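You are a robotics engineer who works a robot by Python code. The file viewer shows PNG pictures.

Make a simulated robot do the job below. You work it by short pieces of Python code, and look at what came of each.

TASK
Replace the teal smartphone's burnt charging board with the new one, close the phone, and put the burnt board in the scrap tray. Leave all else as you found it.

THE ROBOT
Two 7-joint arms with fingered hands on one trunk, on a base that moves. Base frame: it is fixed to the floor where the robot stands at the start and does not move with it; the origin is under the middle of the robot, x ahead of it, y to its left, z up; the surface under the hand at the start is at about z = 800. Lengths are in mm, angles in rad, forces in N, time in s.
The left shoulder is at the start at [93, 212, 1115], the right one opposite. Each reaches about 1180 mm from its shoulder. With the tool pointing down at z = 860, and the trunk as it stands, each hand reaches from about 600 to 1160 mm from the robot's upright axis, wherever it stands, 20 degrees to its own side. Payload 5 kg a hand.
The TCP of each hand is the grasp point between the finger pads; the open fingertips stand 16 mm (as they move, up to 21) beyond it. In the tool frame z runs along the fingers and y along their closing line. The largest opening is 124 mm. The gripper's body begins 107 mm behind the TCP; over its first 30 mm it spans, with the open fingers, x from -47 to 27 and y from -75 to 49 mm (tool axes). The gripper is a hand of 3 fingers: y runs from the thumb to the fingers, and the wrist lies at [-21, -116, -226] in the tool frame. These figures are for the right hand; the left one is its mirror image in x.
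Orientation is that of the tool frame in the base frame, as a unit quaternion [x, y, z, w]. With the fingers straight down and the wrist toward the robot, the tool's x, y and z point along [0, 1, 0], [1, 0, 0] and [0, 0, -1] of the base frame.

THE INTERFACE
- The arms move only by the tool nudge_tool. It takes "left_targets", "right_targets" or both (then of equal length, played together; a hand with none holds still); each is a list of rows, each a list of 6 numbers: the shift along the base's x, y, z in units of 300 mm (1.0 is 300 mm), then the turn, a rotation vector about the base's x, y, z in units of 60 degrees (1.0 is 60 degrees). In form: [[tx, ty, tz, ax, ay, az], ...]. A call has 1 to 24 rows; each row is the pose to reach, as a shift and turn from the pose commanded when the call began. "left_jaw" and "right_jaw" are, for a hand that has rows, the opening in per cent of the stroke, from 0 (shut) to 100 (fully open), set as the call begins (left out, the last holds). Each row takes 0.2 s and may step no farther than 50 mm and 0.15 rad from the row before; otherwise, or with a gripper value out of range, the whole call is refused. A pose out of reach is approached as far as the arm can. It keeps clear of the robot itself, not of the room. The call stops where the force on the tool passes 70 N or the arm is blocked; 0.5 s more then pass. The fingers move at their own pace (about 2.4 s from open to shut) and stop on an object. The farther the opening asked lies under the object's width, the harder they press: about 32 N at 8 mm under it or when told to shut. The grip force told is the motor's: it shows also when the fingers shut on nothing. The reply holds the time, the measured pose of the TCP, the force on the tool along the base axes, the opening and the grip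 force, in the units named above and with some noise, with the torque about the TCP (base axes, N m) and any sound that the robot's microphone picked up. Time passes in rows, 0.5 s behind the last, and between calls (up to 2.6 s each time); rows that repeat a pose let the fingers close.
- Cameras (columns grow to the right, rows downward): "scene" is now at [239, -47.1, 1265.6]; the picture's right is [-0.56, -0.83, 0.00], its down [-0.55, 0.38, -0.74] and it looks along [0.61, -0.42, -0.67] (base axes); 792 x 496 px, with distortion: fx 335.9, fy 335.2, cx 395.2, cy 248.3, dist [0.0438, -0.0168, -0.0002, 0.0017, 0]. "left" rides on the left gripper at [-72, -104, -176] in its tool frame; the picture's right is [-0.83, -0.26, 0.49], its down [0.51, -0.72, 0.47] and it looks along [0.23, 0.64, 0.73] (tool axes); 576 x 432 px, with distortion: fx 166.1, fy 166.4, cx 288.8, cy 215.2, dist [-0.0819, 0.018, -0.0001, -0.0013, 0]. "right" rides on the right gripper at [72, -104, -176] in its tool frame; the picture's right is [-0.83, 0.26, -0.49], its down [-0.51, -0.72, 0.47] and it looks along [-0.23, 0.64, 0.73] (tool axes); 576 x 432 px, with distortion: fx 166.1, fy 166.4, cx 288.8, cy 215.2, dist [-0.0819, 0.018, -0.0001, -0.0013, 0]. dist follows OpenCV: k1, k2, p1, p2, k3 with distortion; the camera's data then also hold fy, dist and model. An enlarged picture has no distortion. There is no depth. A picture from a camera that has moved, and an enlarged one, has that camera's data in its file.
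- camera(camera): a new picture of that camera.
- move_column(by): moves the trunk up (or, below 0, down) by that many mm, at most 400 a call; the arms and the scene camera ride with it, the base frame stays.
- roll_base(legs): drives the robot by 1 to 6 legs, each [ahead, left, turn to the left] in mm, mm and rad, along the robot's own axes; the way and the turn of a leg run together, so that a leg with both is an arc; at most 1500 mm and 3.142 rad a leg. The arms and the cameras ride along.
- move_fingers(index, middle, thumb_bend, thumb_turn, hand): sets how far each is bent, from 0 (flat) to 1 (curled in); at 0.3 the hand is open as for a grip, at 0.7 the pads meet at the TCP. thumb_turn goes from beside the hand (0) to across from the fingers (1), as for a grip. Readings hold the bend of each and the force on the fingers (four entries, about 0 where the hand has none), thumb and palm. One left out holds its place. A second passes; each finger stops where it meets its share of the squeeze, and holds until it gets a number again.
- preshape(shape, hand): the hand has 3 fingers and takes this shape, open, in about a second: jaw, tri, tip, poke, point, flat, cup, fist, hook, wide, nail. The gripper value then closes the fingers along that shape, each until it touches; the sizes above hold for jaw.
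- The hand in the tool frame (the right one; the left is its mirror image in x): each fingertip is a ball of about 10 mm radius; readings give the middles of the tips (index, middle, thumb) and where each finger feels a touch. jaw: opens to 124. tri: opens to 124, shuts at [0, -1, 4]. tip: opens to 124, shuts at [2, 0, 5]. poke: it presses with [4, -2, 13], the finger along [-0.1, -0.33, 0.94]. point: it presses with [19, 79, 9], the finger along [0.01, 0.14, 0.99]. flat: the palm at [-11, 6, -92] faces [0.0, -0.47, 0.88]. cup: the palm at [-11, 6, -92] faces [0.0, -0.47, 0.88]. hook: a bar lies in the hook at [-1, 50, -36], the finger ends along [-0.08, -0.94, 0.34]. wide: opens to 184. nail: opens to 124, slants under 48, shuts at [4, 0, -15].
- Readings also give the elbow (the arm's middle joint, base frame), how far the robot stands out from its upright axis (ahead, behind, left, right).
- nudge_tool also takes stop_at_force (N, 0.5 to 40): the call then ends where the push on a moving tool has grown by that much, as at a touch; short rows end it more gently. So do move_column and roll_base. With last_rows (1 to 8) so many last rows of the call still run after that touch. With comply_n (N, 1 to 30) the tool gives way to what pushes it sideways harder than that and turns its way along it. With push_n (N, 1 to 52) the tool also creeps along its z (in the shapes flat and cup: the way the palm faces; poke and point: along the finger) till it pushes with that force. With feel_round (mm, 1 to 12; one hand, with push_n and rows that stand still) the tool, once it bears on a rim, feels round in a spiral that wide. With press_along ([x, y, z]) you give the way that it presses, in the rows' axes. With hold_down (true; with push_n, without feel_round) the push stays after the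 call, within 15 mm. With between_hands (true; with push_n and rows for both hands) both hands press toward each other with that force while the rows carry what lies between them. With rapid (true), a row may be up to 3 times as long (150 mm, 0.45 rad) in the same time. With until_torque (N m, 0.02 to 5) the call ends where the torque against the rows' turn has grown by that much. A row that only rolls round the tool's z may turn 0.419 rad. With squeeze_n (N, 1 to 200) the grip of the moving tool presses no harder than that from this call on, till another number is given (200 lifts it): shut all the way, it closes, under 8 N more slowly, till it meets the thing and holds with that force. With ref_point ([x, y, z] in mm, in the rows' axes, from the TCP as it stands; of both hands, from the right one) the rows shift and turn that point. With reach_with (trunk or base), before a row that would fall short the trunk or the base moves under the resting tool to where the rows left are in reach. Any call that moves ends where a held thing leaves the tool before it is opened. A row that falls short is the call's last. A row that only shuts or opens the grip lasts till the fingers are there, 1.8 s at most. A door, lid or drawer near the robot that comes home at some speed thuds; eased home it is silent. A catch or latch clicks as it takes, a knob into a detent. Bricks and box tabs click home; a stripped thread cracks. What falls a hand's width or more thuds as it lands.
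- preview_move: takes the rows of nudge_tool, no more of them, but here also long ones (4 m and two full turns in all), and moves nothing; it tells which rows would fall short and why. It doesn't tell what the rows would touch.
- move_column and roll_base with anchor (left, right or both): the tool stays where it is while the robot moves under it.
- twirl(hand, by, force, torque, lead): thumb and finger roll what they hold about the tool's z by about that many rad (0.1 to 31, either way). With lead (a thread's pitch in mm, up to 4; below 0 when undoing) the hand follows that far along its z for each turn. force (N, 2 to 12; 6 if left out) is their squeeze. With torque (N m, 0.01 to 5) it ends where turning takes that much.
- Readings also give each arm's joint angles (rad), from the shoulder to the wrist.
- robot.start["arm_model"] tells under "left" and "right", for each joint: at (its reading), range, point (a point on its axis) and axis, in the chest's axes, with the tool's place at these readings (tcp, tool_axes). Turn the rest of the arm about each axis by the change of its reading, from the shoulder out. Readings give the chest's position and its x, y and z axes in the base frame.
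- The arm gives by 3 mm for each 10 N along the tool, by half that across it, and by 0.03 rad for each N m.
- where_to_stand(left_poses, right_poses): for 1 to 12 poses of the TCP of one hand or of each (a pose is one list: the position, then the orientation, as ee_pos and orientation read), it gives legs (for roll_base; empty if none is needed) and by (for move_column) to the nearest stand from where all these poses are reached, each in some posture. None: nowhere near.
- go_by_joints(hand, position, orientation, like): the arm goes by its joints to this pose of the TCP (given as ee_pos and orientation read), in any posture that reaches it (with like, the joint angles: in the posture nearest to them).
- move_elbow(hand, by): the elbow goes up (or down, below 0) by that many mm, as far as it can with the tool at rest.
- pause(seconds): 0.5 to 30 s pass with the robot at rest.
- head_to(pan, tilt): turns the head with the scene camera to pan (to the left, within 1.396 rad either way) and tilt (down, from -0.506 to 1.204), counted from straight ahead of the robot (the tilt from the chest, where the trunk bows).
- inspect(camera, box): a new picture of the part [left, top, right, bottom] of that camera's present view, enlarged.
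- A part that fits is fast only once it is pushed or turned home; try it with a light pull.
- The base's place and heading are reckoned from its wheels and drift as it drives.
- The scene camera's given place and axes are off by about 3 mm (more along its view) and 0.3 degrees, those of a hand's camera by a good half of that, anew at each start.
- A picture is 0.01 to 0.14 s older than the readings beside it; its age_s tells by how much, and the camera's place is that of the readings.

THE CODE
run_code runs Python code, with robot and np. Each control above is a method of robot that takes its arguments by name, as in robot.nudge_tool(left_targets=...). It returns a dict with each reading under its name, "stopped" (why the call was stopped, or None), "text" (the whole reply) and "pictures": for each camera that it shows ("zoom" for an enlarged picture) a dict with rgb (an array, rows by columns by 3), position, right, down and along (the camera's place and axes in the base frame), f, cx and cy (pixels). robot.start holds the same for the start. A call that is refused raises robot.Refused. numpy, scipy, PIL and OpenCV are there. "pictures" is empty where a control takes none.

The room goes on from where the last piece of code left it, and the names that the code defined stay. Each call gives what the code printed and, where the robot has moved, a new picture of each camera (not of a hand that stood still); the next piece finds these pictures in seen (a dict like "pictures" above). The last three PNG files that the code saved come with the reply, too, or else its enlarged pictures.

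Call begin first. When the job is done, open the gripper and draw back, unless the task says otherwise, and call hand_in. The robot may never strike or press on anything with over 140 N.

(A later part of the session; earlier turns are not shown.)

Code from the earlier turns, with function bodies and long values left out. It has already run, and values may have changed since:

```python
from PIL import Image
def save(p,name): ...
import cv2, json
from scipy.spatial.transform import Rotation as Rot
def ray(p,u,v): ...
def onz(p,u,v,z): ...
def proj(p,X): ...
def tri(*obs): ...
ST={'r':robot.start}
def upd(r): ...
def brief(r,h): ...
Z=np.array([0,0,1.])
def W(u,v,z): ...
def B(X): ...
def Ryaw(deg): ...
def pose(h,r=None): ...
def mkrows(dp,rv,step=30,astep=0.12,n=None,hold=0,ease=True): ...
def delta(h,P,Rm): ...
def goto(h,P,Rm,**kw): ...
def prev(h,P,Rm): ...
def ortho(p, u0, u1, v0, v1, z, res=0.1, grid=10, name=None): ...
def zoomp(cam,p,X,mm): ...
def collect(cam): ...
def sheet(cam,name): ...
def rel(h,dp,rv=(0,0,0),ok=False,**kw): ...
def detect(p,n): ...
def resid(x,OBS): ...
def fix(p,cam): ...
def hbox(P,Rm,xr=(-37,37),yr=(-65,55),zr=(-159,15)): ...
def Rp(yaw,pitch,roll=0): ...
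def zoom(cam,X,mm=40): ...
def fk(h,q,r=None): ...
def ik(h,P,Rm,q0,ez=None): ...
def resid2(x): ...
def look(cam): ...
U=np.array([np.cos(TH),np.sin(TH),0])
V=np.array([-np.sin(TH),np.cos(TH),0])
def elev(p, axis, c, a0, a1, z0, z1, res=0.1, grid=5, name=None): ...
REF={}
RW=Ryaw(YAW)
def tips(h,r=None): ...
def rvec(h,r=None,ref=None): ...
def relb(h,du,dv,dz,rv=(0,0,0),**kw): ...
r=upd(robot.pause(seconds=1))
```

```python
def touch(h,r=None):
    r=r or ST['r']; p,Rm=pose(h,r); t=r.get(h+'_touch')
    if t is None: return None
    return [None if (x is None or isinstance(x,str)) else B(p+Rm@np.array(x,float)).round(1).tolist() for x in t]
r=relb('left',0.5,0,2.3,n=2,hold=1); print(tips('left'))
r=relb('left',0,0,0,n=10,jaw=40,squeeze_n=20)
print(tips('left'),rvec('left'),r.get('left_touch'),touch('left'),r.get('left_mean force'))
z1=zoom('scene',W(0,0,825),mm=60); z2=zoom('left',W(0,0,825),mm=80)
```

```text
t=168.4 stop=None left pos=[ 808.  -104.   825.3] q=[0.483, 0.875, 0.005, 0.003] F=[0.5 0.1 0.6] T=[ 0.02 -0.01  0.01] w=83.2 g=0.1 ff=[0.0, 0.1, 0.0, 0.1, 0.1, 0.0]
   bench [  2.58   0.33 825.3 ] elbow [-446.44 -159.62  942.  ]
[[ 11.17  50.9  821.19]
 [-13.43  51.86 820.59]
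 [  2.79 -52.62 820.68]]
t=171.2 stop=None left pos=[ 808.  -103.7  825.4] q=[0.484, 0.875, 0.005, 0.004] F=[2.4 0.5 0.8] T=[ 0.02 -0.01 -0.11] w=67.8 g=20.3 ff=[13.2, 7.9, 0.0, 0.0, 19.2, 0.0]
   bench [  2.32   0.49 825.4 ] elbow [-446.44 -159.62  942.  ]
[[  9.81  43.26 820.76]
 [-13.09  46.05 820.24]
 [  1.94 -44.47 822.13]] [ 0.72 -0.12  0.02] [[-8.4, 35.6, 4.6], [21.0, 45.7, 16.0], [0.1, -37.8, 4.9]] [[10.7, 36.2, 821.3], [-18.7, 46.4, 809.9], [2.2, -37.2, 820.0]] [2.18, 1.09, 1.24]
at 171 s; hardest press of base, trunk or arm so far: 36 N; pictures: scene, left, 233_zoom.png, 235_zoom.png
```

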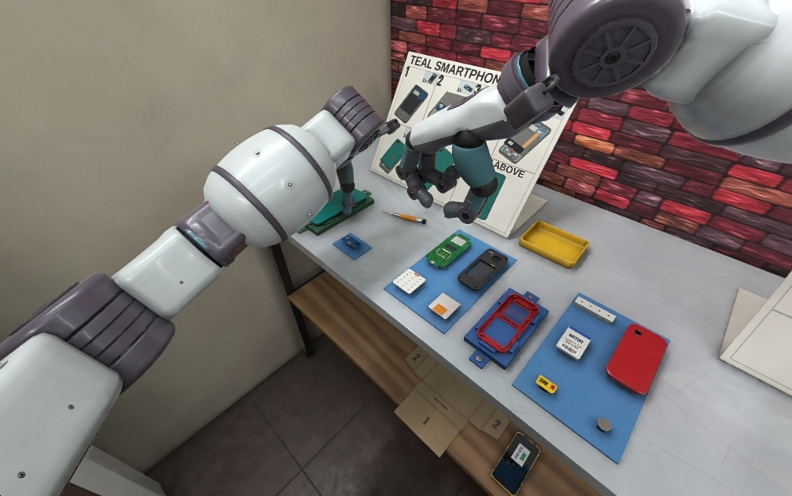

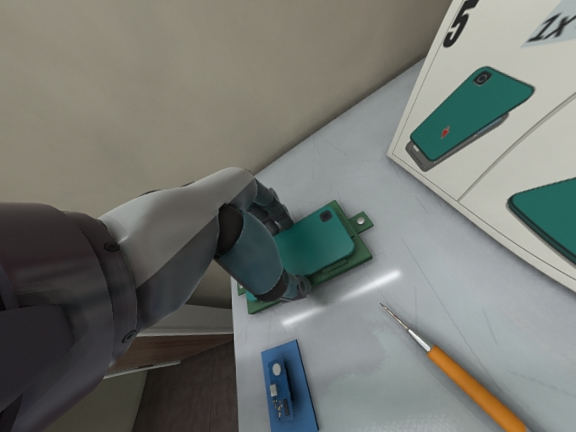

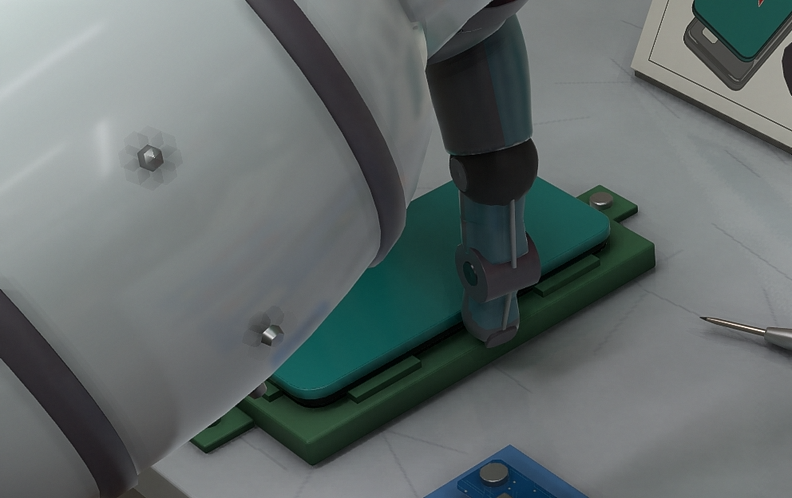

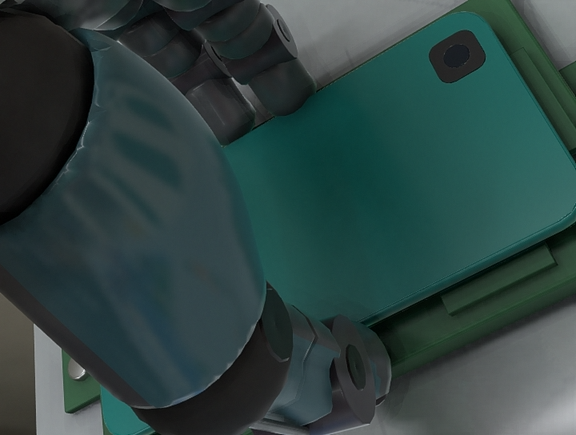

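```python
r=relb('left',0,0,0,n=4,jaw=68)
r=relb('left',0,0,2.6,n=2,hold=2); print(tips('left'))
r=relb('left',0,0,0,n=10,jaw=40,squeeze_n=20)
print(tips('left'),rvec('left'),r.get('left_touch'),touch('left'),r.get('left_mean force'))
z1=zoom('scene',W(0,0,825),mm=60); z2=zoom('left',W(0,0,825),mm=80)
```

```text
t=173.0 stop=None left pos=[ 806.4 -103.3  825.6] q=[0.483, 0.875, 0.005, 0.003] F=[0.4 0.5 0.4] T=[ 0.01 -0.01  0.03] w=84.2 g=0.1 ff=[0.1, 0.0, 0.0, 0.0, 0.0, 0.1]
   bench [  1.13  -0.65 825.6 ] elbow [-446.44 -159.62  942.  ]
t=173.9 stop=None left pos=[ 806.9 -104.1  827.8] q=[0.483, 0.875, 0.005, 0.003] F=[-0.3  0.2 -0.3] T=[ 0.   -0.02 -0.01] w=84.2 g=0.0 ff=[0.1, 0.0, 0.0, 0.0, 0.0, 0.1]
   bench [  2.08  -0.65 827.8 ] elbow [-445.53 -156.29  944.  ]
[[ 10.97  51.82 823.42]
 [-13.93  50.67 823.49]
 [  1.29 -55.11 823.46]]
t=176.7 stop=None left pos=[ 807.9 -103.7  828.5] q=[0.483, 0.875, 0.005, 0.003] F=[ 0.8 -0.6  3.2] T=[-0.02  0.05 -0.02] w=66.6 g=8.3 ff=[5.2, 3.1, 0.0, 0.1, 8.2, 0.1]
   bench [  2.27   0.41 828.5 ] elbow [-445.53 -156.29  944.  ]
[[ 11.18  43.78 824.01]
 [-13.92  43.23 824.19]
 [  2.87 -44.14 823.78]] [ 0.67 -0.02  0.12] [[-8.4, 36.2, 7.8], [16.2, 36.2, 7.8], [-0.3, -37.0, 6.7]] [[10.6, 36.7, 821.1], [-14.0, 36.7, 821.1], [2.6, -36.5, 821.4]] [0.64, -0.07, 1.91]
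at 177 s; hardest press of base, trunk or arm so far: 36 N; pictures: scene, left, 241_zoom.png, 243_zoom.png
```

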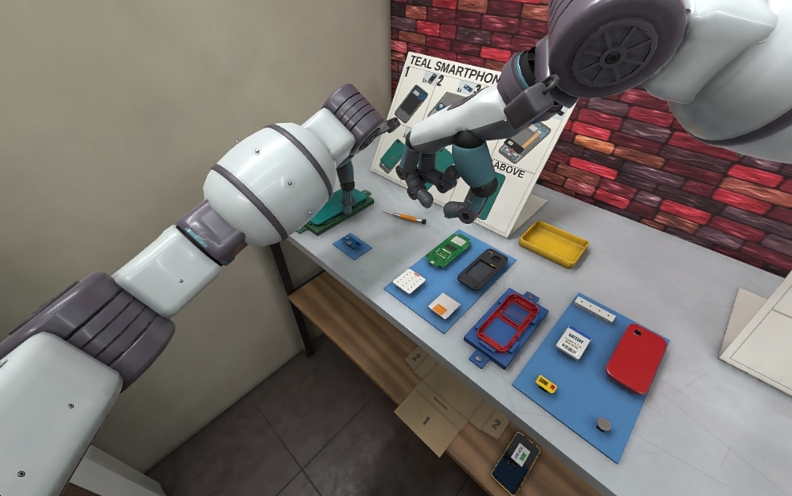

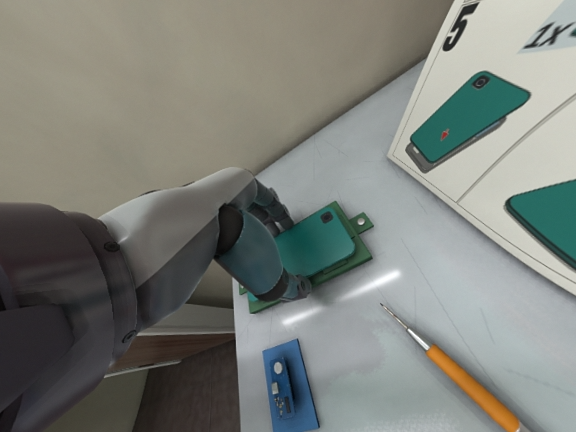

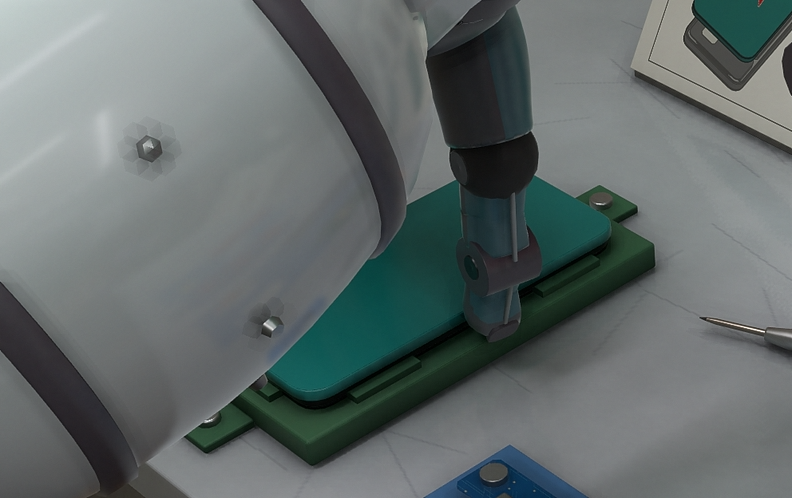

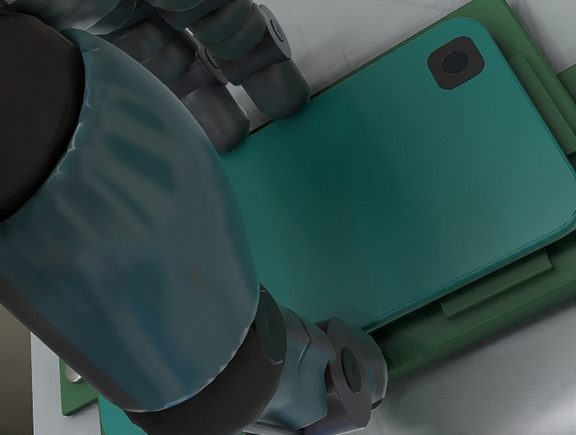

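```python
def rep(h):
    r=ST['r']; print('   tips',tips(h).round(1).tolist(),'rot',rvec(h),'touch',touch(h),'meanF',None if r.get(h+'_mean force') is None else np.round([np.dot(r[h+'_mean force'],U),np.dot(r[h+'_mean force'],V),r[h+'_mean force'][2]],1))
r=relb('left',0,0,0,n=4,jaw=56); rep('left')
r=relb('left',0,0,-2.2,n=4,hold=3); rep('left')
```

```text
t=177.7 stop=None left pos=[ 807.9 -103.7  828.1] q=[0.483, 0.875, 0.005, 0.003] F=[ 0.2 -0.1  1.5] T=[0.01 0.01 0.03] w=69.7 g=0.0 ff=[0.7, 0.5, 0.0, 0.0, 0.9, 0.1]
   bench [  2.27   0.41 828.1 ] elbow [-445.53 -156.29  944.  ]
   tips [[11.2, 44.2, 823.6], [-14.0, 45.4, 823.3], [2.4, -47.0, 822.7]] rot [ 0.67 -0.02  0.12] touch [[11.0, 36.5, 821.4], [-14.2, 35.6, 821.5], [2.1, -36.6, 822.2]] meanF [0.1 0.4 1.5]
t=179.3 stop=None left pos=[ 807.3 -101.9  829.7] q=[0.484, 0.875, 0.006, 0.003] F=[-0.4  0.   2.5] T=[ 0.03 -0.03 -0.01] w=70.0 g=0.1 ff=[1.0, 1.3, 0.0, 0.0, 1.2, 0.1]
   bench [  0.42   0.86 829.7 ] elbow [-445.79 -158.96  940.7 ]
   tips [[9.4, 44.6, 825.3], [-15.8, 45.9, 825.0], [0.4, -46.6, 824.3]] rot [0.77 0.03 0.02] touch [[10.0, 37.2, 824.9], [-12.8, 41.0, 818.9], [0.5, -36.0, 825.2]] meanF [0.1 0.3 2.8]
at 179 s; hardest press of base, trunk or arm so far: 36 N; pictures: scene, left
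```

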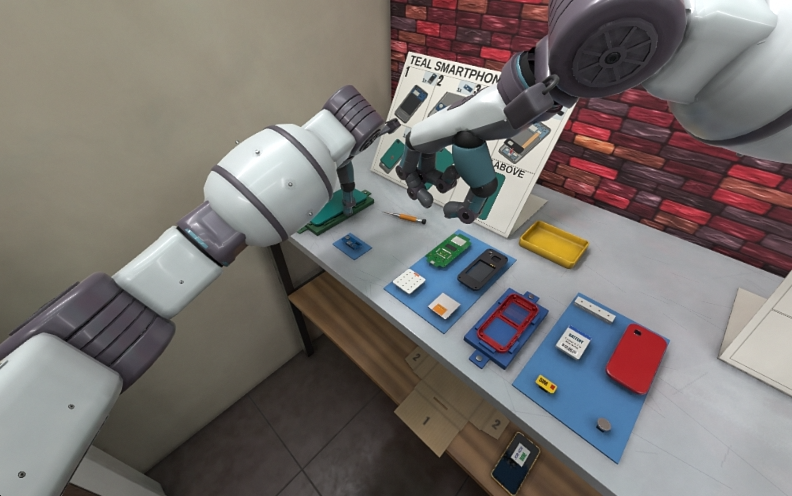

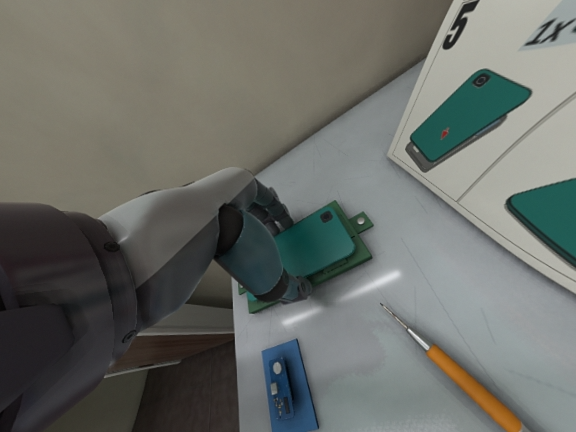

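```python
r=relb('left',0,0,0,n=10,jaw=40,squeeze_n=22); rep('left'); print(r['left_touch'],r['left_fingertips'])
REF['cover_grip_left']=zoom('left',W(30,0,822),mm=70)
REF['cover_grip_scene']=zoom('scene',W(0,0,825),mm=60)
```

```text
t=181.7 stop=None left pos=[ 807.5 -103.9  827.9] q=[0.484, 0.875, 0.006, 0.004] F=[0.4 0.7 4.5] T=[ 0.02 -0.04  0.03] w=65.5 g=21.7 ff=[14.0, 6.4, 0.1, 0.0, 19.9, 0.0]
   bench [  2.22  -0.04 827.9 ] elbow [-448.8  -159.44  943.  ]
   tips [[10.9, 42.7, 823.4], [-14.0, 43.3, 824.2], [2.3, -44.3, 824.1]] rot [ 0.82 -0.07  0.02] touch [[11.9, 37.4, 820.8], [-13.8, 37.6, 821.3], [1.9, -36.4, 821.4]] meanF [0.4 0.1 3.9]
[[-9.7, 37.3, 7.6], [16.0, 37.5, 7.1], [0.3, -36.5, 6.0]] [[-8.7, 42.7, 5.1], [16.2, 43.3, 4.3], [-0.1, -44.3, 3.2]]
at 182 s; hardest press of base, trunk or arm so far: 36 N; pictures: scene, left, 250_zoom.png, 252_zoom.png
```

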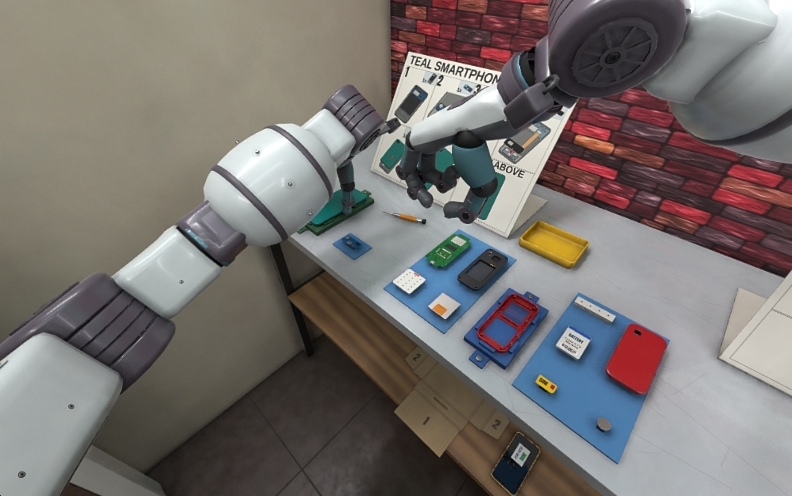

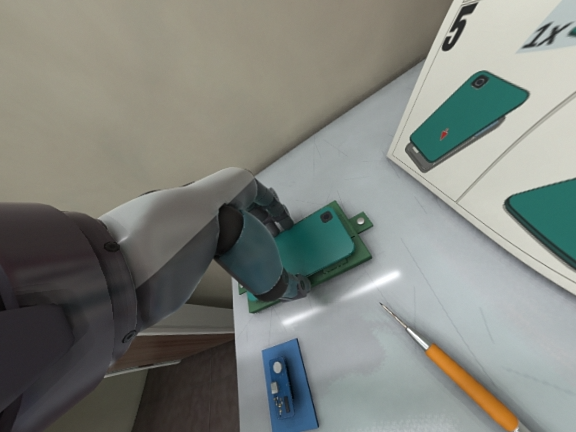

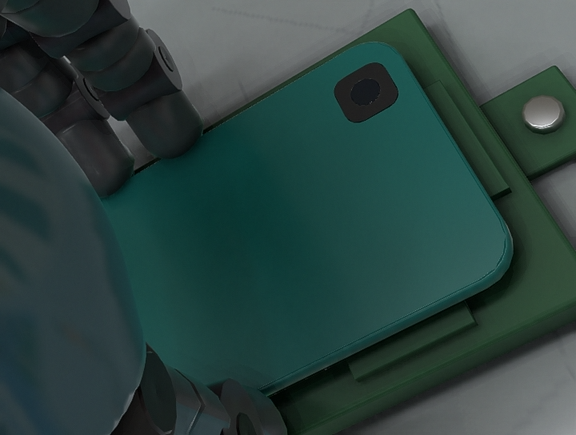

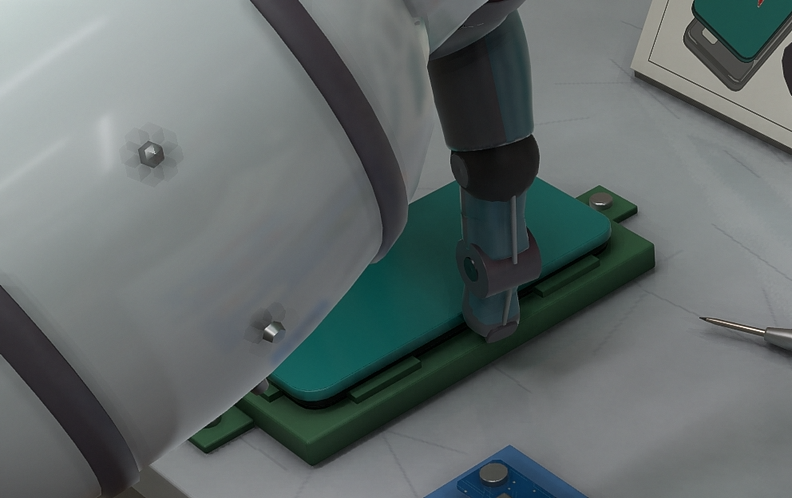

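```python
def Fb(h,r=None):
    r=r or ST['r']; f=np.array(r.get(h+'_mean force') if r.get(h+'_mean force') is not None else r[h+'_wrist_force']); return np.array([f@U,f@V,f[2]])
def extra(r): return [l for l in r['text'].split('\n') if l.split(':')[0] not in r and l.strip() and 'joints allow' not in l] + [f'{k}: {r[k]}' for k in r if 'sound' in k or 'heard' in k]
LIFT=0
for i in range(8):
    r=relb('left',0,0,1,n=1,hold=2,quiet=True); LIFT+=1
    print(LIFT,B(r['left_ee_pos']),Fb('left'),r['left_gripper_width'],r['left_grasp_force'],r['left_finger forces'],r.get('left_touch'),extra(r))
    if Fb('left')[2]<-25 or r['left_gripper_width']<58: break
z1=zoom('scene',W(0,0,825),mm=60); z2=zoom('left',W(30,0,825),mm=70)
```

```text
1 [  2.22  -0.04 828.2 ] [-0.08  0.61  2.87] 65.4 21.8 [13.4, 6.1, 0.0, 0.0, 19.0, 0.1] [[-9.1, 36.2, 6.7], [16.0, 36.7, 6.5], [-0.7, -37.0, 5.8]] []
2 [  2.09  -0.07 828.2 ] [0.42 0.49 2.73] 65.4 22.4 [13.3, 6.0, 0.0, 0.1, 18.9, 0.1] [[-8.9, 36.9, 6.7], [16.3, 36.3, 6.8], [0.2, -36.9, 5.9]] []
3 [  1.85  -1.57 834.5 ] [ 0.28 -0.09  7.73] 53.8 19.7 [8.6, 5.0, 0.0, 0.1, 18.1, 0.1] [[-12.1, 36.3, 14.7], [18.2, 37.8, 13.2], [3.7, -34.9, 13.9]] []
at 184 s; hardest press of base, trunk or arm so far: 36 N; pictures: scene, left, 258_zoom.png, 260_zoom.png
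```

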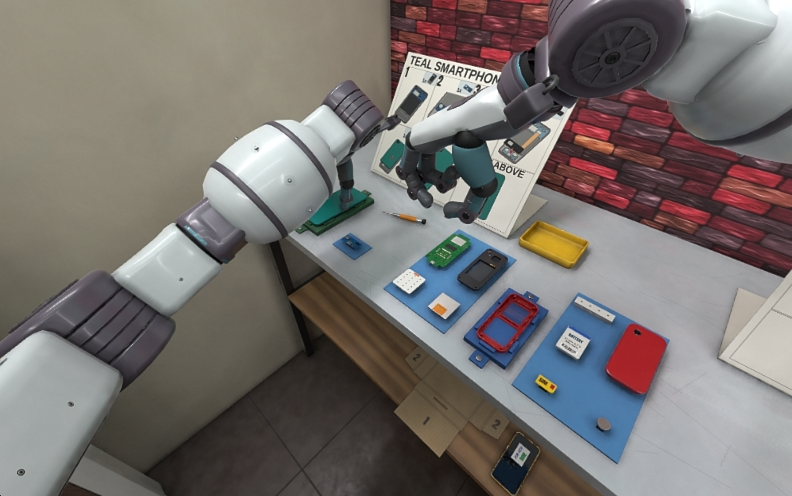

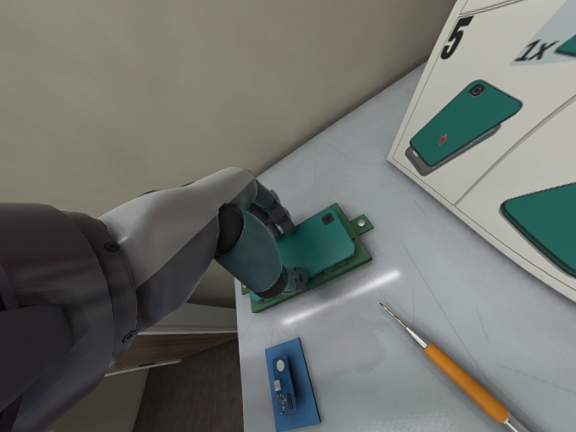

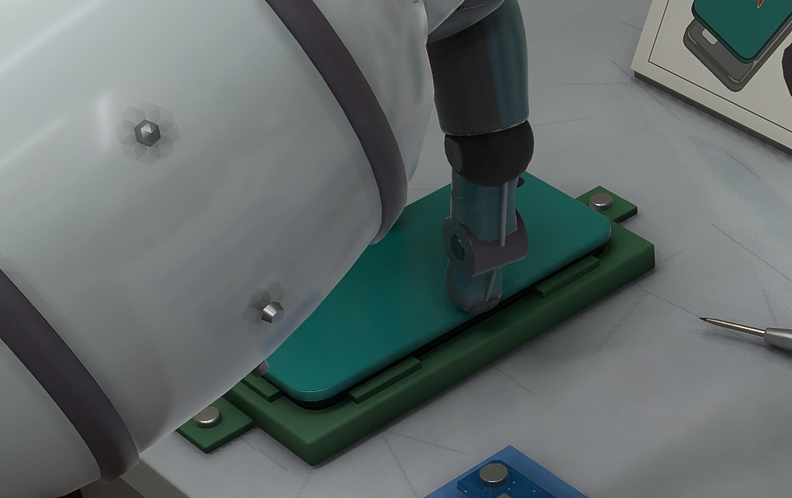

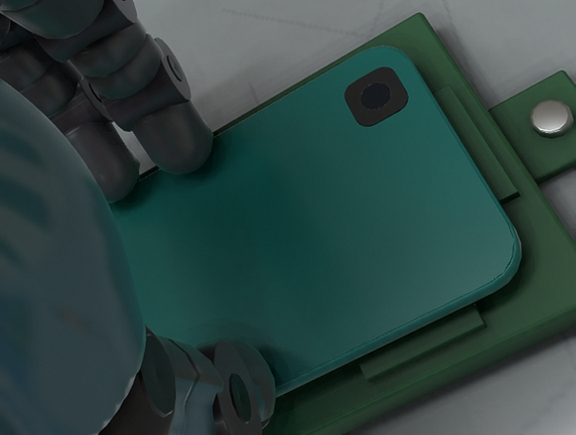

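```python
print(ST['r']['left_fingertips'],ST['r']['left_touch'])
for i in range(7):
    r=relb('left',0,0,1,n=1,hold=2,quiet=True,ok=True); LIFT+=1
    print(LIFT,B(r['left_ee_pos']),Fb('left'),r['left_gripper_width'],r['left_grasp_force'],r['left_finger forces'],r.get('left_touch'),extra(r),r['stopped'])
    if Fb('left')[2]<-25 or r['left_grasp_force']<2 or r['stopped']: break
z1=zoom('scene',W(0,0,825),mm=60); z2=zoom('left',W(30,0,825),mm=70)
```

```text
[[-9.4, 35.2, 4.8], [16.0, 40.1, 5.2], [-0.4, -34.0, 2.6]] [[-12.1, 36.3, 14.7], [18.2, 37.8, 13.2], [3.7, -34.9, 13.9]]
4 [  1.94  -1.63 834.5 ] [-0.27 -0.37  8.52] 53.5 16.7 [7.7, 2.9, 0.1, 0.0, 16.7, 0.0] [[-11.6, 36.7, 15.7], [19.9, 36.4, 13.6], [3.4, -35.3, 13.7]] [] None
5 [  1.77  -1.52 834.8 ] [ 0.75 -0.42  5.09] 52.6 12.3 [4.6, 2.7, 0.0, 0.0, 12.3, 0.0] [[-12.1, 36.4, 14.9], [18.1, 37.5, 13.6], [3.1, -34.8, 14.3]] [] None
6 [  1.8   -1.66 834.9 ] [-0.06  0.02  3.47] 52.5 14.3 [5.0, 2.5, 0.0, 0.1, 11.6, 0.0] [[-12.8, 36.4, 14.9], [20.3, 36.5, 14.8], [4.0, -34.7, 14.1]] [] None
7 [  1.85  -1.57 834.8 ] [-0.43  0.18  3.69] 53.3 16.3 [4.3, 3.3, 0.1, 0.0, 12.4, 0.1] [[-13.8, 36.8, 15.2], [19.2, 38.0, 14.8], [4.0, -35.1, 13.7]] [] None
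8 [  1.68  -1.47 834.9 ] [ 0.76 -0.38  2.33] 53.2 14.1 [2.6, 1.8, 0.0, 0.0, 8.9, 0.0] [[-13.7, 36.5, 14.9], [19.8, 37.1, 14.9], [2.6, -35.0, 13.7]] [] None
9 [  1.87  -0.41 835.3 ] [0.89 0.26 0.54] 52.7 13.3 [3.2, 1.4, 0.0, 0.1, 6.8, 0.0] [[-11.8, 35.9, 14.9], [20.8, 37.5, 15.2], [4.2, -34.5, 13.5]] [] None
10 [  2.19   0.1  835.1 ] [-0.3  -0.58 -1.3 ] 52.2 12.5 [3.4, 1.4, 0.0, 0.0, 6.6, 0.0] [[-13.1, 37.2, 16.5], [20.6, 37.1, 14.6], [6.3, -36.1, 15.4]] [] None
at 191 s; hardest press of base, trunk or arm so far: 36 N; pictures: scene, 270_zoom.png, 272_zoom.png
```

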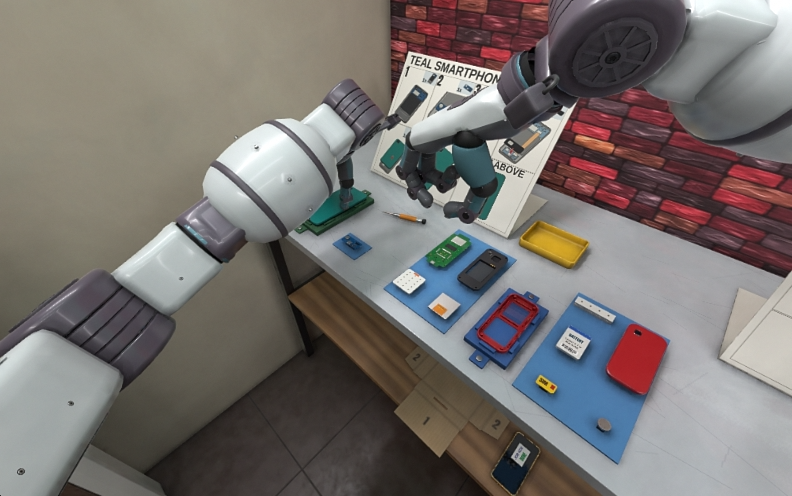

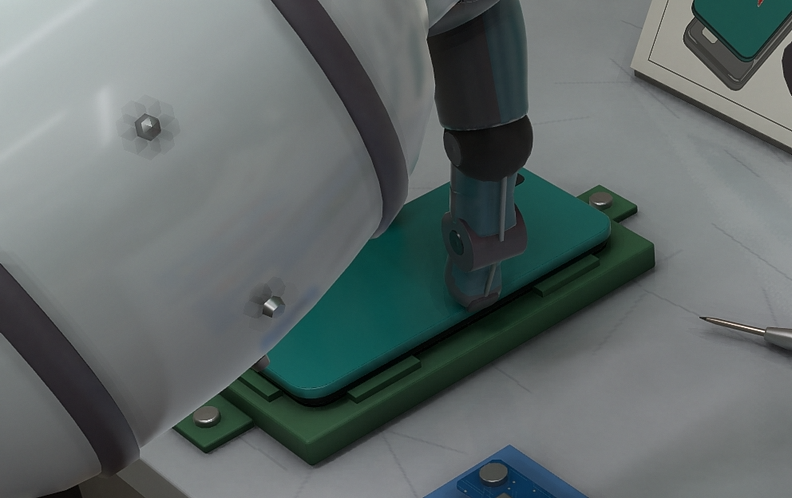

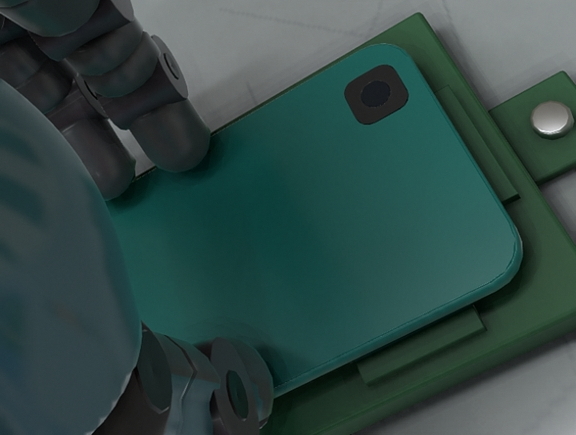

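```python
r=relb('left',0,0,0,n=4,jaw=25,squeeze_n=22,quiet=True,ok=True)
print(LIFT,B(r['left_ee_pos']),Fb('left'),r['left_gripper_width'],r['left_grasp_force'],r['left_finger forces'],r.get('left_touch'),extra(r),r['stopped'])
for i in range(8):
    if Fb('left')[2]<-25 or r['left_gripper_width']<46 or r['stopped']: break
    r=relb('left',0,0,1.5,n=1,hold=2,quiet=True,ok=True); LIFT+=1.5
    print(LIFT,B(r['left_ee_pos']),Fb('left'),r['left_gripper_width'],r['left_grasp_force'],r['left_finger forces'],r.get('left_touch'),extra(r),r['stopped'])
z1=zoom('scene',W(0,0,825),mm=60); z2=zoom('left',W(30,0,825),mm=70)
```

```text
10 [  2.28   0.05 835.1 ] [-0.27 -0.67 -1.19] 51.4 22.2 [7.0, 3.5, 0.1, 0.0, 12.3, 0.0] [[-14.8, 36.7, 16.2], [20.9, 36.6, 15.0], [5.3, -36.4, 14.8]] [] None
11.5 [  3.52  -0.61 837.7 ] [ 0.21 -0.62 -2.05] 51.4 21.9 [7.1, 3.5, 0.0, 0.0, 12.4, 0.0] [[-14.0, 36.6, 16.4], [20.5, 36.5, 14.6], [8.2, -35.6, 15.3]] [] None
13.0 [  4.07   0.46 839.  ] [-0.02  0.4  -1.73] 51.0 21.5 [7.1, 4.1, 0.0, 0.0, 12.2, 0.0] [[-13.1, 37.2, 16.2], [21.1, 36.4, 15.6], [7.5, -35.7, 14.8]] [] None
14.5 [  2.99  -0.52 839.8 ] [-0.67  0.04 -1.85] 51.0 22.0 [6.9, 4.1, 0.0, 0.1, 12.1, 0.1] [[-13.3, 36.9, 15.4], [22.0, 36.7, 15.1], [7.3, -36.8, 14.8]] [] None
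16.0 [  1.54   0.75 841.8 ] [-0.08 -0.2  -1.59] 51.0 21.7 [6.9, 4.1, 0.0, 0.1, 12.1, 0.1] [[-12.6, 37.2, 16.3], [21.3, 36.4, 14.5], [7.1, -35.9, 14.5]] [] None
17.5 [  3.5    1.05 843.3 ] [-0.12 -0.53 -2.09] 51.0 22.2 [7.0, 4.1, 0.1, 0.1, 12.1, 0.0] [[-12.4, 36.3, 15.7], [21.0, 36.5, 15.2], [6.6, -35.2, 14.8]] [] None
19.0 [  2.66   0.28 844.5 ] [-0.   -0.53 -1.58] 51.0 22.1 [7.1, 4.1, 0.0, 0.0, 12.1, 0.0] [[-12.5, 36.6, 15.8], [21.2, 37.2, 14.7], [6.8, -35.9, 15.6]] [] None
20.5 [  2.32  -0.45 846.1 ] [-0.12  0.22 -1.8 ] 51.0 22.1 [7.0, 4.1, 0.1, 0.0, 12.1, 0.0] [[-12.6, 36.6, 16.2], [21.1, 37.4, 16.0], [7.3, -36.4, 14.6]] [] None
22.0 [  2.54  -1.42 847.2 ] [-0.43  0.12 -1.75] 51.0 21.9 [7.0, 4.0, 0.1, 0.0, 12.1, 0.0] [[-13.2, 36.9, 15.5], [21.2, 37.1, 14.7], [6.9, -36.3, 15.2]] [] None
at 198 s; hardest press of base, trunk or arm so far: 36 N; pictures: scene, left, 284_zoom.png, 286_zoom.png
```

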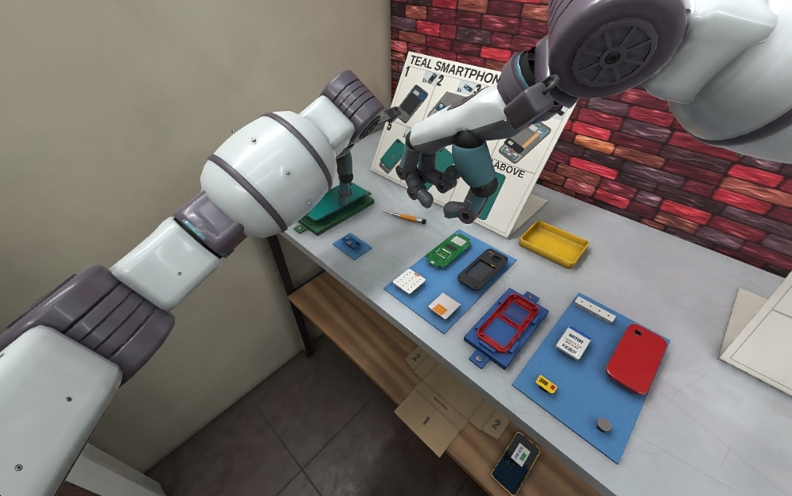

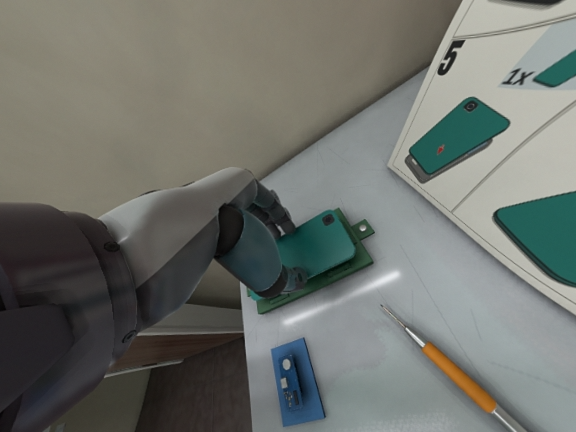

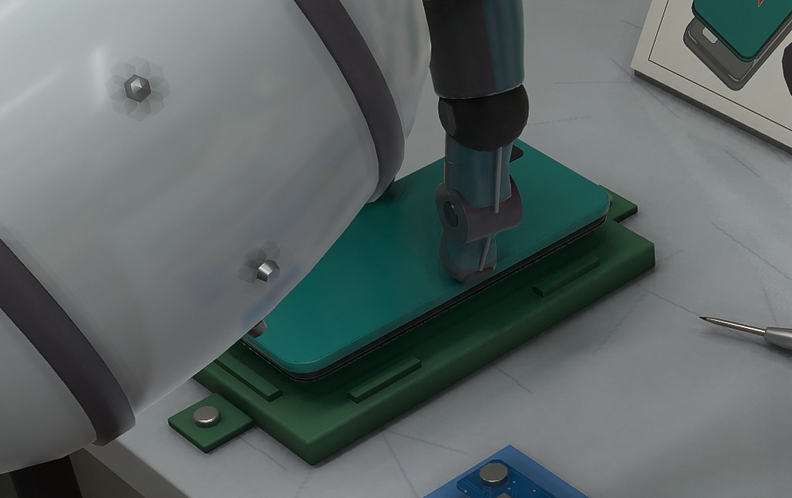

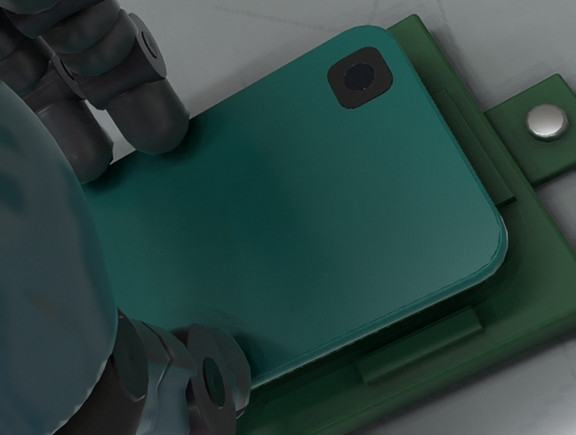

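```python
for i in range(12):
    r=relb('left',0,0,-1.5,n=1,hold=2,quiet=True,ok=True); LIFT-=1.5
    print(LIFT,B(r['left_ee_pos']),Fb('left'),r['left_gripper_width'],r['left_grasp_force'],r['left_finger forces'],extra(r),r['stopped'])
    if Fb('left')[2]>1.5 or r['stopped']: break
z1=zoom('scene',W(0,0,825),mm=60); z2=zoom('left',W(30,0,825),mm=70)
```

```text
20.5 [  2.22  -0.98 846.7 ] [ 0.27 -0.11 -1.82] 51.0 21.8 [7.0, 4.1, 0.0, 0.0, 12.2, 0.0] [] None
19.0 [  1.97  -0.82 844.7 ] [-0.13 -0.19 -1.72] 51.0 22.0 [7.1, 4.2, 0.0, 0.1, 11.9, 0.1] [] None
17.5 [  2.58   0.33 844.4 ] [ 0.02  0.19 -1.94] 51.0 22.5 [6.9, 4.1, 0.0, 0.1, 12.0, 0.0] [] None
16.0 [  2.45   0.88 841.9 ] [ 0.04 -0.   -2.21] 51.0 22.2 [7.1, 4.1, 0.0, 0.1, 12.1, 0.0] [] None
14.5 [  2.37  -0.37 840.9 ] [-0.12 -0.44 -1.6 ] 51.0 22.3 [7.0, 4.0, 0.0, 0.1, 12.0, 0.0] [] None
13.0 [  1.81   1.75 837.8 ] [ 0.37  0.09 -1.48] 51.0 22.2 [7.0, 4.1, 0.0, 0.0, 12.1, 0.0] [] None
11.5 [  2.35   0.35 838.3 ] [-0.08  0.08 -1.04] 51.3 22.7 [6.8, 4.1, 0.1, 0.0, 12.0, 0.0] [] None
10.0 [  2.23   0.91 837.  ] [ 0.06 -0.09 -0.24] 51.3 22.0 [7.2, 4.3, 0.1, 0.1, 11.8, 0.1] [] None
8.5 [  2.17   0.82 836.7 ] [0.25 0.17 1.77] 51.4 22.2 [7.6, 4.9, 0.0, 0.1, 11.5, 0.0] [] None
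at 204 s; hardest press of base, trunk or arm so far: 36 N; pictures: scene, left, 298_zoom.png, 300_zoom.png
```

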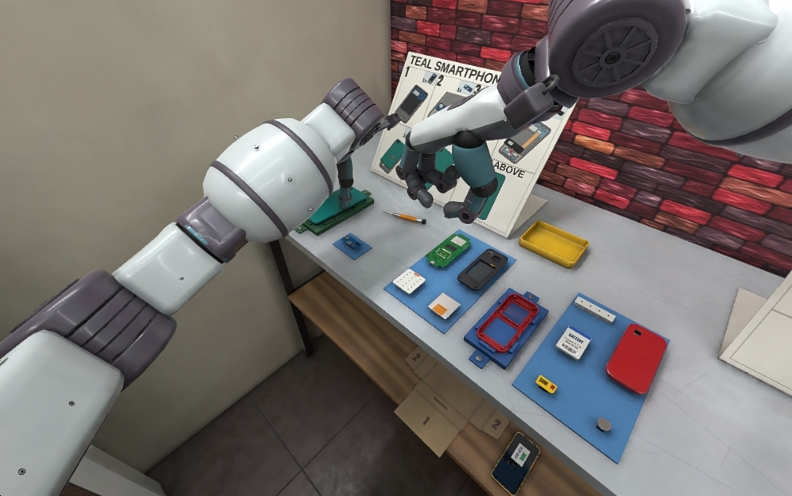

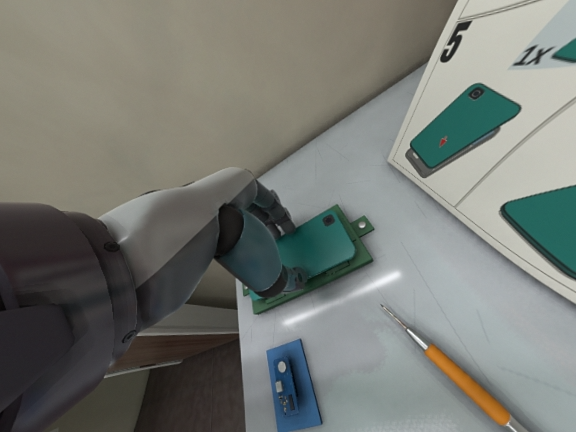

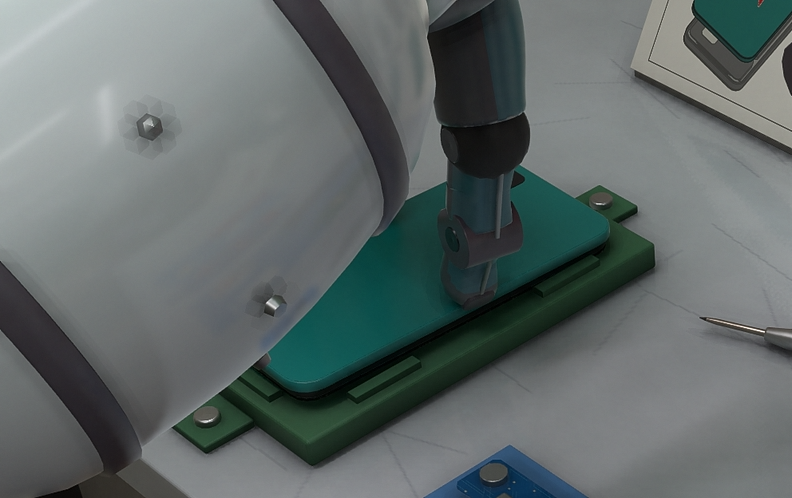

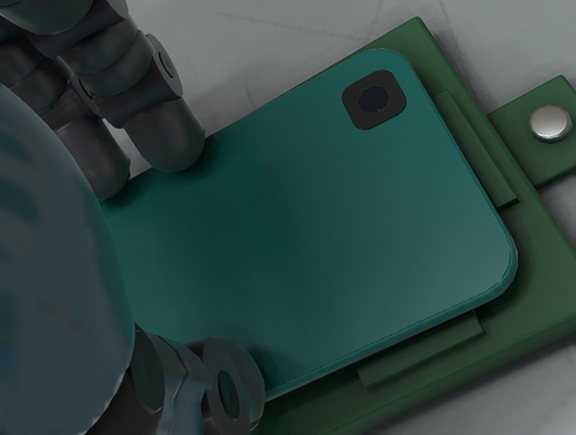

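```python
def line(h,tag=''):
    r=ST['r']; print(tag,B(r[h+'_ee_pos']),'F',Fb(h).round(1),'w',r[h+'_gripper_width'],'g',r[h+'_grasp_force'],r[h+'_finger forces'],extra(r) or '',r['stopped'] or '')
r=relb('left',0,0,1.0,n=1,hold=1,quiet=True); LIFT+=1; line('left')
for i in range(4):
    r=relb('left',0.6,0,0,n=1,hold=2,quiet=True); line('left',i)
r=relb('left',0,0,-2.0,n=2,hold=2,quiet=True); LIFT-=2; line('left')
z1=zoom('scene',W(0,0,825),mm=60); z2=zoom('left',W(30,0,825),mm=70)
```

```text
[  2.17   0.82 836.7 ] F [1.4 0.4 1.5] w 51.4 g 21.5 [7.7, 4.7, 0.0, 0.0, 11.6, 0.1]  
0 [  2.35   0.35 836.6 ] F [-0.3  1.5  2.3] w 51.6 g 22.2 [7.9, 5.2, 0.0, 0.1, 11.3, 0.1]  
1 [  2.35   0.35 836.6 ] F [-1.  1.  3.] w 51.6 g 22.0 [7.9, 5.2, 0.0, 0.0, 11.3, 0.0]  
2 [  2.67   0.86 836.9 ] F [-1.8  0.4  2.8] w 51.6 g 22.5 [7.6, 5.1, 0.1, 0.0, 11.8, 0.1]  
3 [  2.67   0.86 836.9 ] F [-2.4  0.2  2.4] w 51.6 g 21.8 [7.6, 5.2, 0.1, 0.0, 11.8, 0.0]  
 [  2.86   0.98 836.8 ] F [-3.2 -0.8  5.6] w 51.8 g 21.8 [7.7, 4.8, 0.1, 0.0, 12.7, 0.1]
at 208 s; hardest press of base, trunk or arm so far: 36 N; pictures: scene, 309_zoom.png, 311_zoom.png
```

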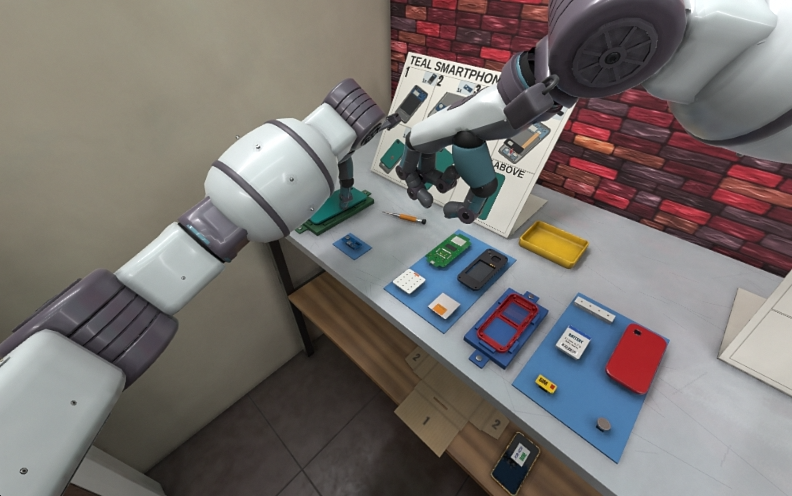

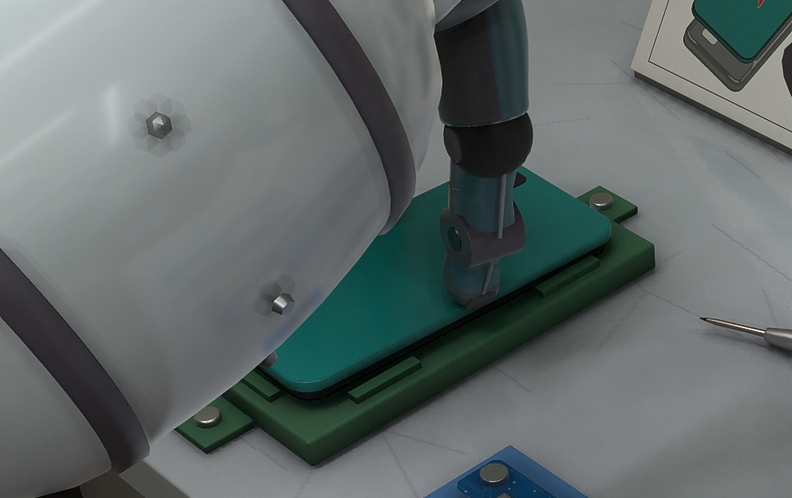

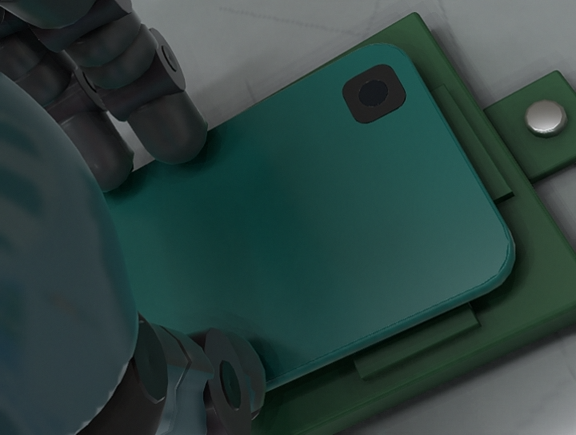

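```python
def blend(a,b):
    ga=cv2.cvtColor(a,cv2.COLOR_RGB2GRAY).astype(float); gb=cv2.cvtColor(b,cv2.COLOR_RGB2GRAY).astype(float)
    ga*=110/ga.mean(); gb*=110/gb.mean()
    return np.clip(np.dstack([ga,gb,gb]),0,255).astype(np.uint8)
a=ortho(REF['cover_grip_scene'],-110,110,-70,50,822.5,res=0.25,grid=10); b_=ortho(z1,-110,110,-70,50,822.5,res=0.25,grid=10)
Image.fromarray(np.hstack([a,b_,blend(a,b_)])).save('o1.png')
a=ortho(REF['cover_grip_left'],0,110,-55,55,822.5,res=0.2,grid=10); b_=ortho(z2,0,110,-55,55,822.5,res=0.2,grid=10)
Image.fromarray(np.hstack([a,b_])).save('o2.png')
```

```text
at 208 s; hardest press of base, trunk or arm so far: 36 N; pictures: o1.png, o2.png
```

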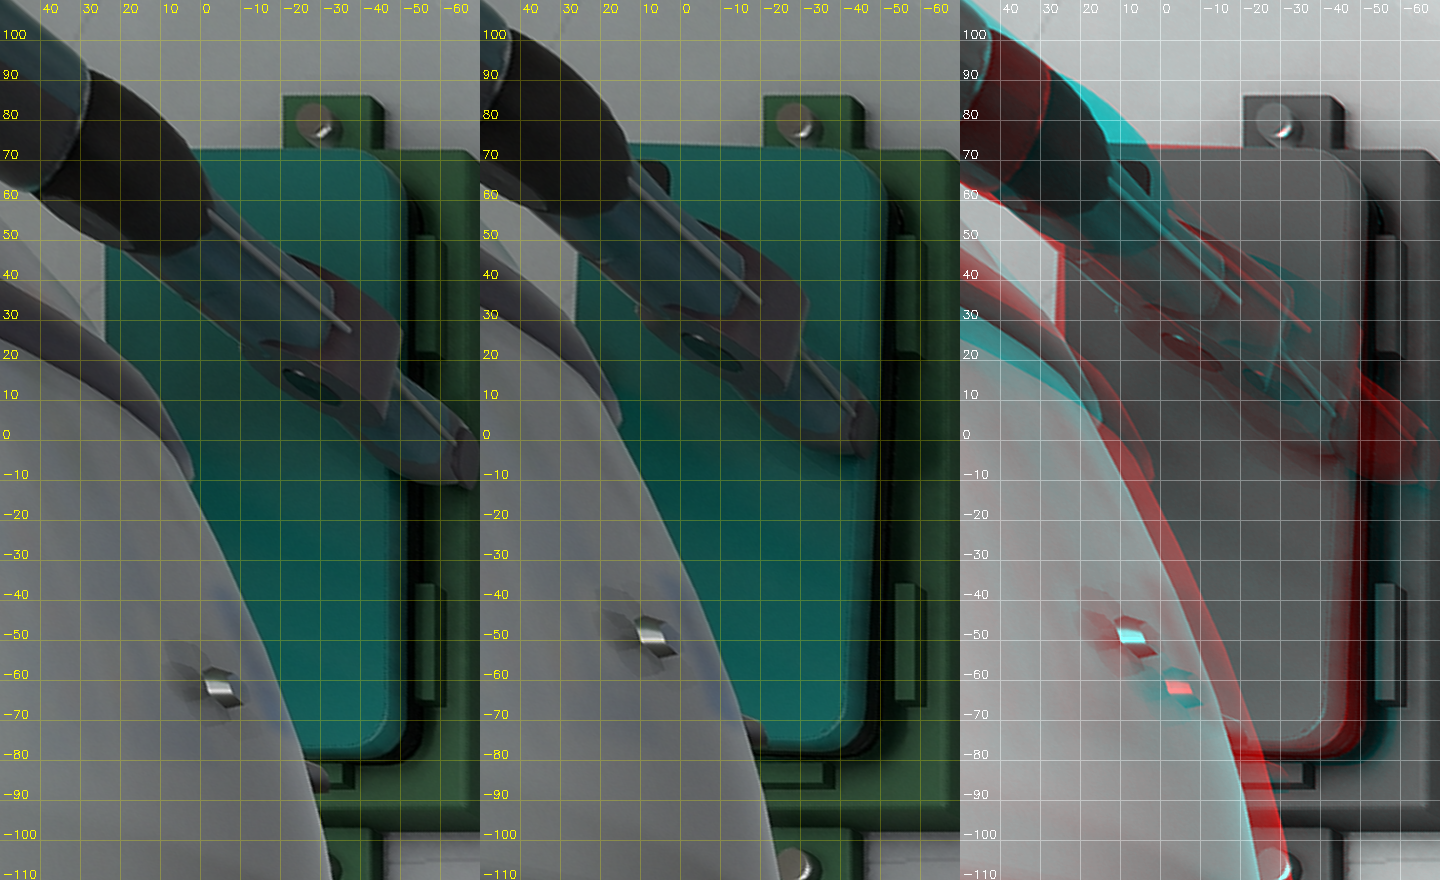

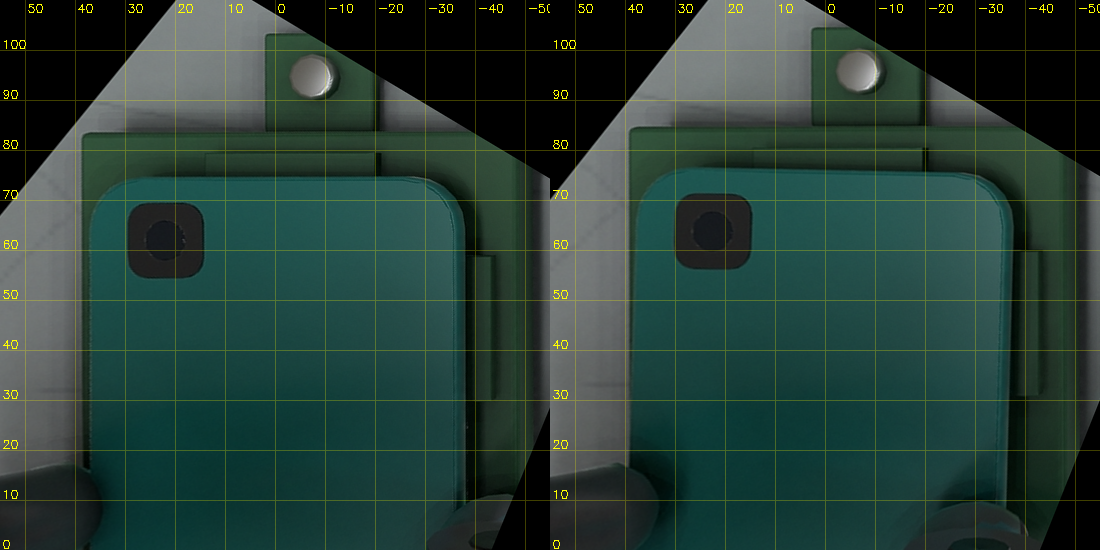

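```python
r=relb('left',-1.5,0,4.0,n=3,hold=1,quiet=True); LIFT+=4; line('left')
r=relb('left',0,-1.4,0,rv=(0,0,1.3),n=3,hold=2,quiet=True); line('left')
for i in range(3):
    r=relb('left',0,0,-1.5,n=1,hold=2,quiet=True); LIFT-=1.5; line('left',LIFT)
z1=zoom('scene',W(0,0,825),mm=60); z2=zoom('left',W(30,0,825),mm=70)
a=ortho(REF['cover_grip_scene'],-110,110,-70,50,822.5,res=0.25,grid=10); b_=ortho(z1,-110,110,-70,50,822.5,res=0.25,grid=10)
Image.fromarray(blend(a,b_)).save('o1.png'); save(z1,'o2.png'); ortho(z2,0,110,-55,55,822.5,res=0.2,grid=10,name='o3.png')
```

```text
[  3.61   0.86 838.  ] F [ 0.3  1.7 -2.2] w 51.8 g 21.8 [8.0, 4.1, 0.1, 0.0, 11.4, 0.0]  
 [  2.25  -0.76 836.5 ] F [-0.3  0.2 -1.6] w 51.8 g 22.3 [7.1, 4.2, 0.0, 0.0, 11.7, 0.1]  
10.0 [  2.76  -0.49 836.3 ] F [-0.1  0.3 -1.4] w 51.8 g 21.7 [8.0, 3.7, 0.0, 0.1, 11.3, 0.0]  
8.5 [  3.47  -1.06 835.1 ] F [0.3 1.  0.7] w 51.8 g 22.1 [8.0, 3.7, 0.0, 0.1, 11.6, 0.0]  
7.0 [  3.56  -1.11 835.  ] F [-0.2  1.2  3.8] w 51.8 g 22.1 [7.8, 4.0, 0.0, 0.0, 12.2, 0.1]
at 212 s; hardest press of base, trunk or arm so far: 36 N; pictures: scene, o1.png, o2.png, o3.png
```

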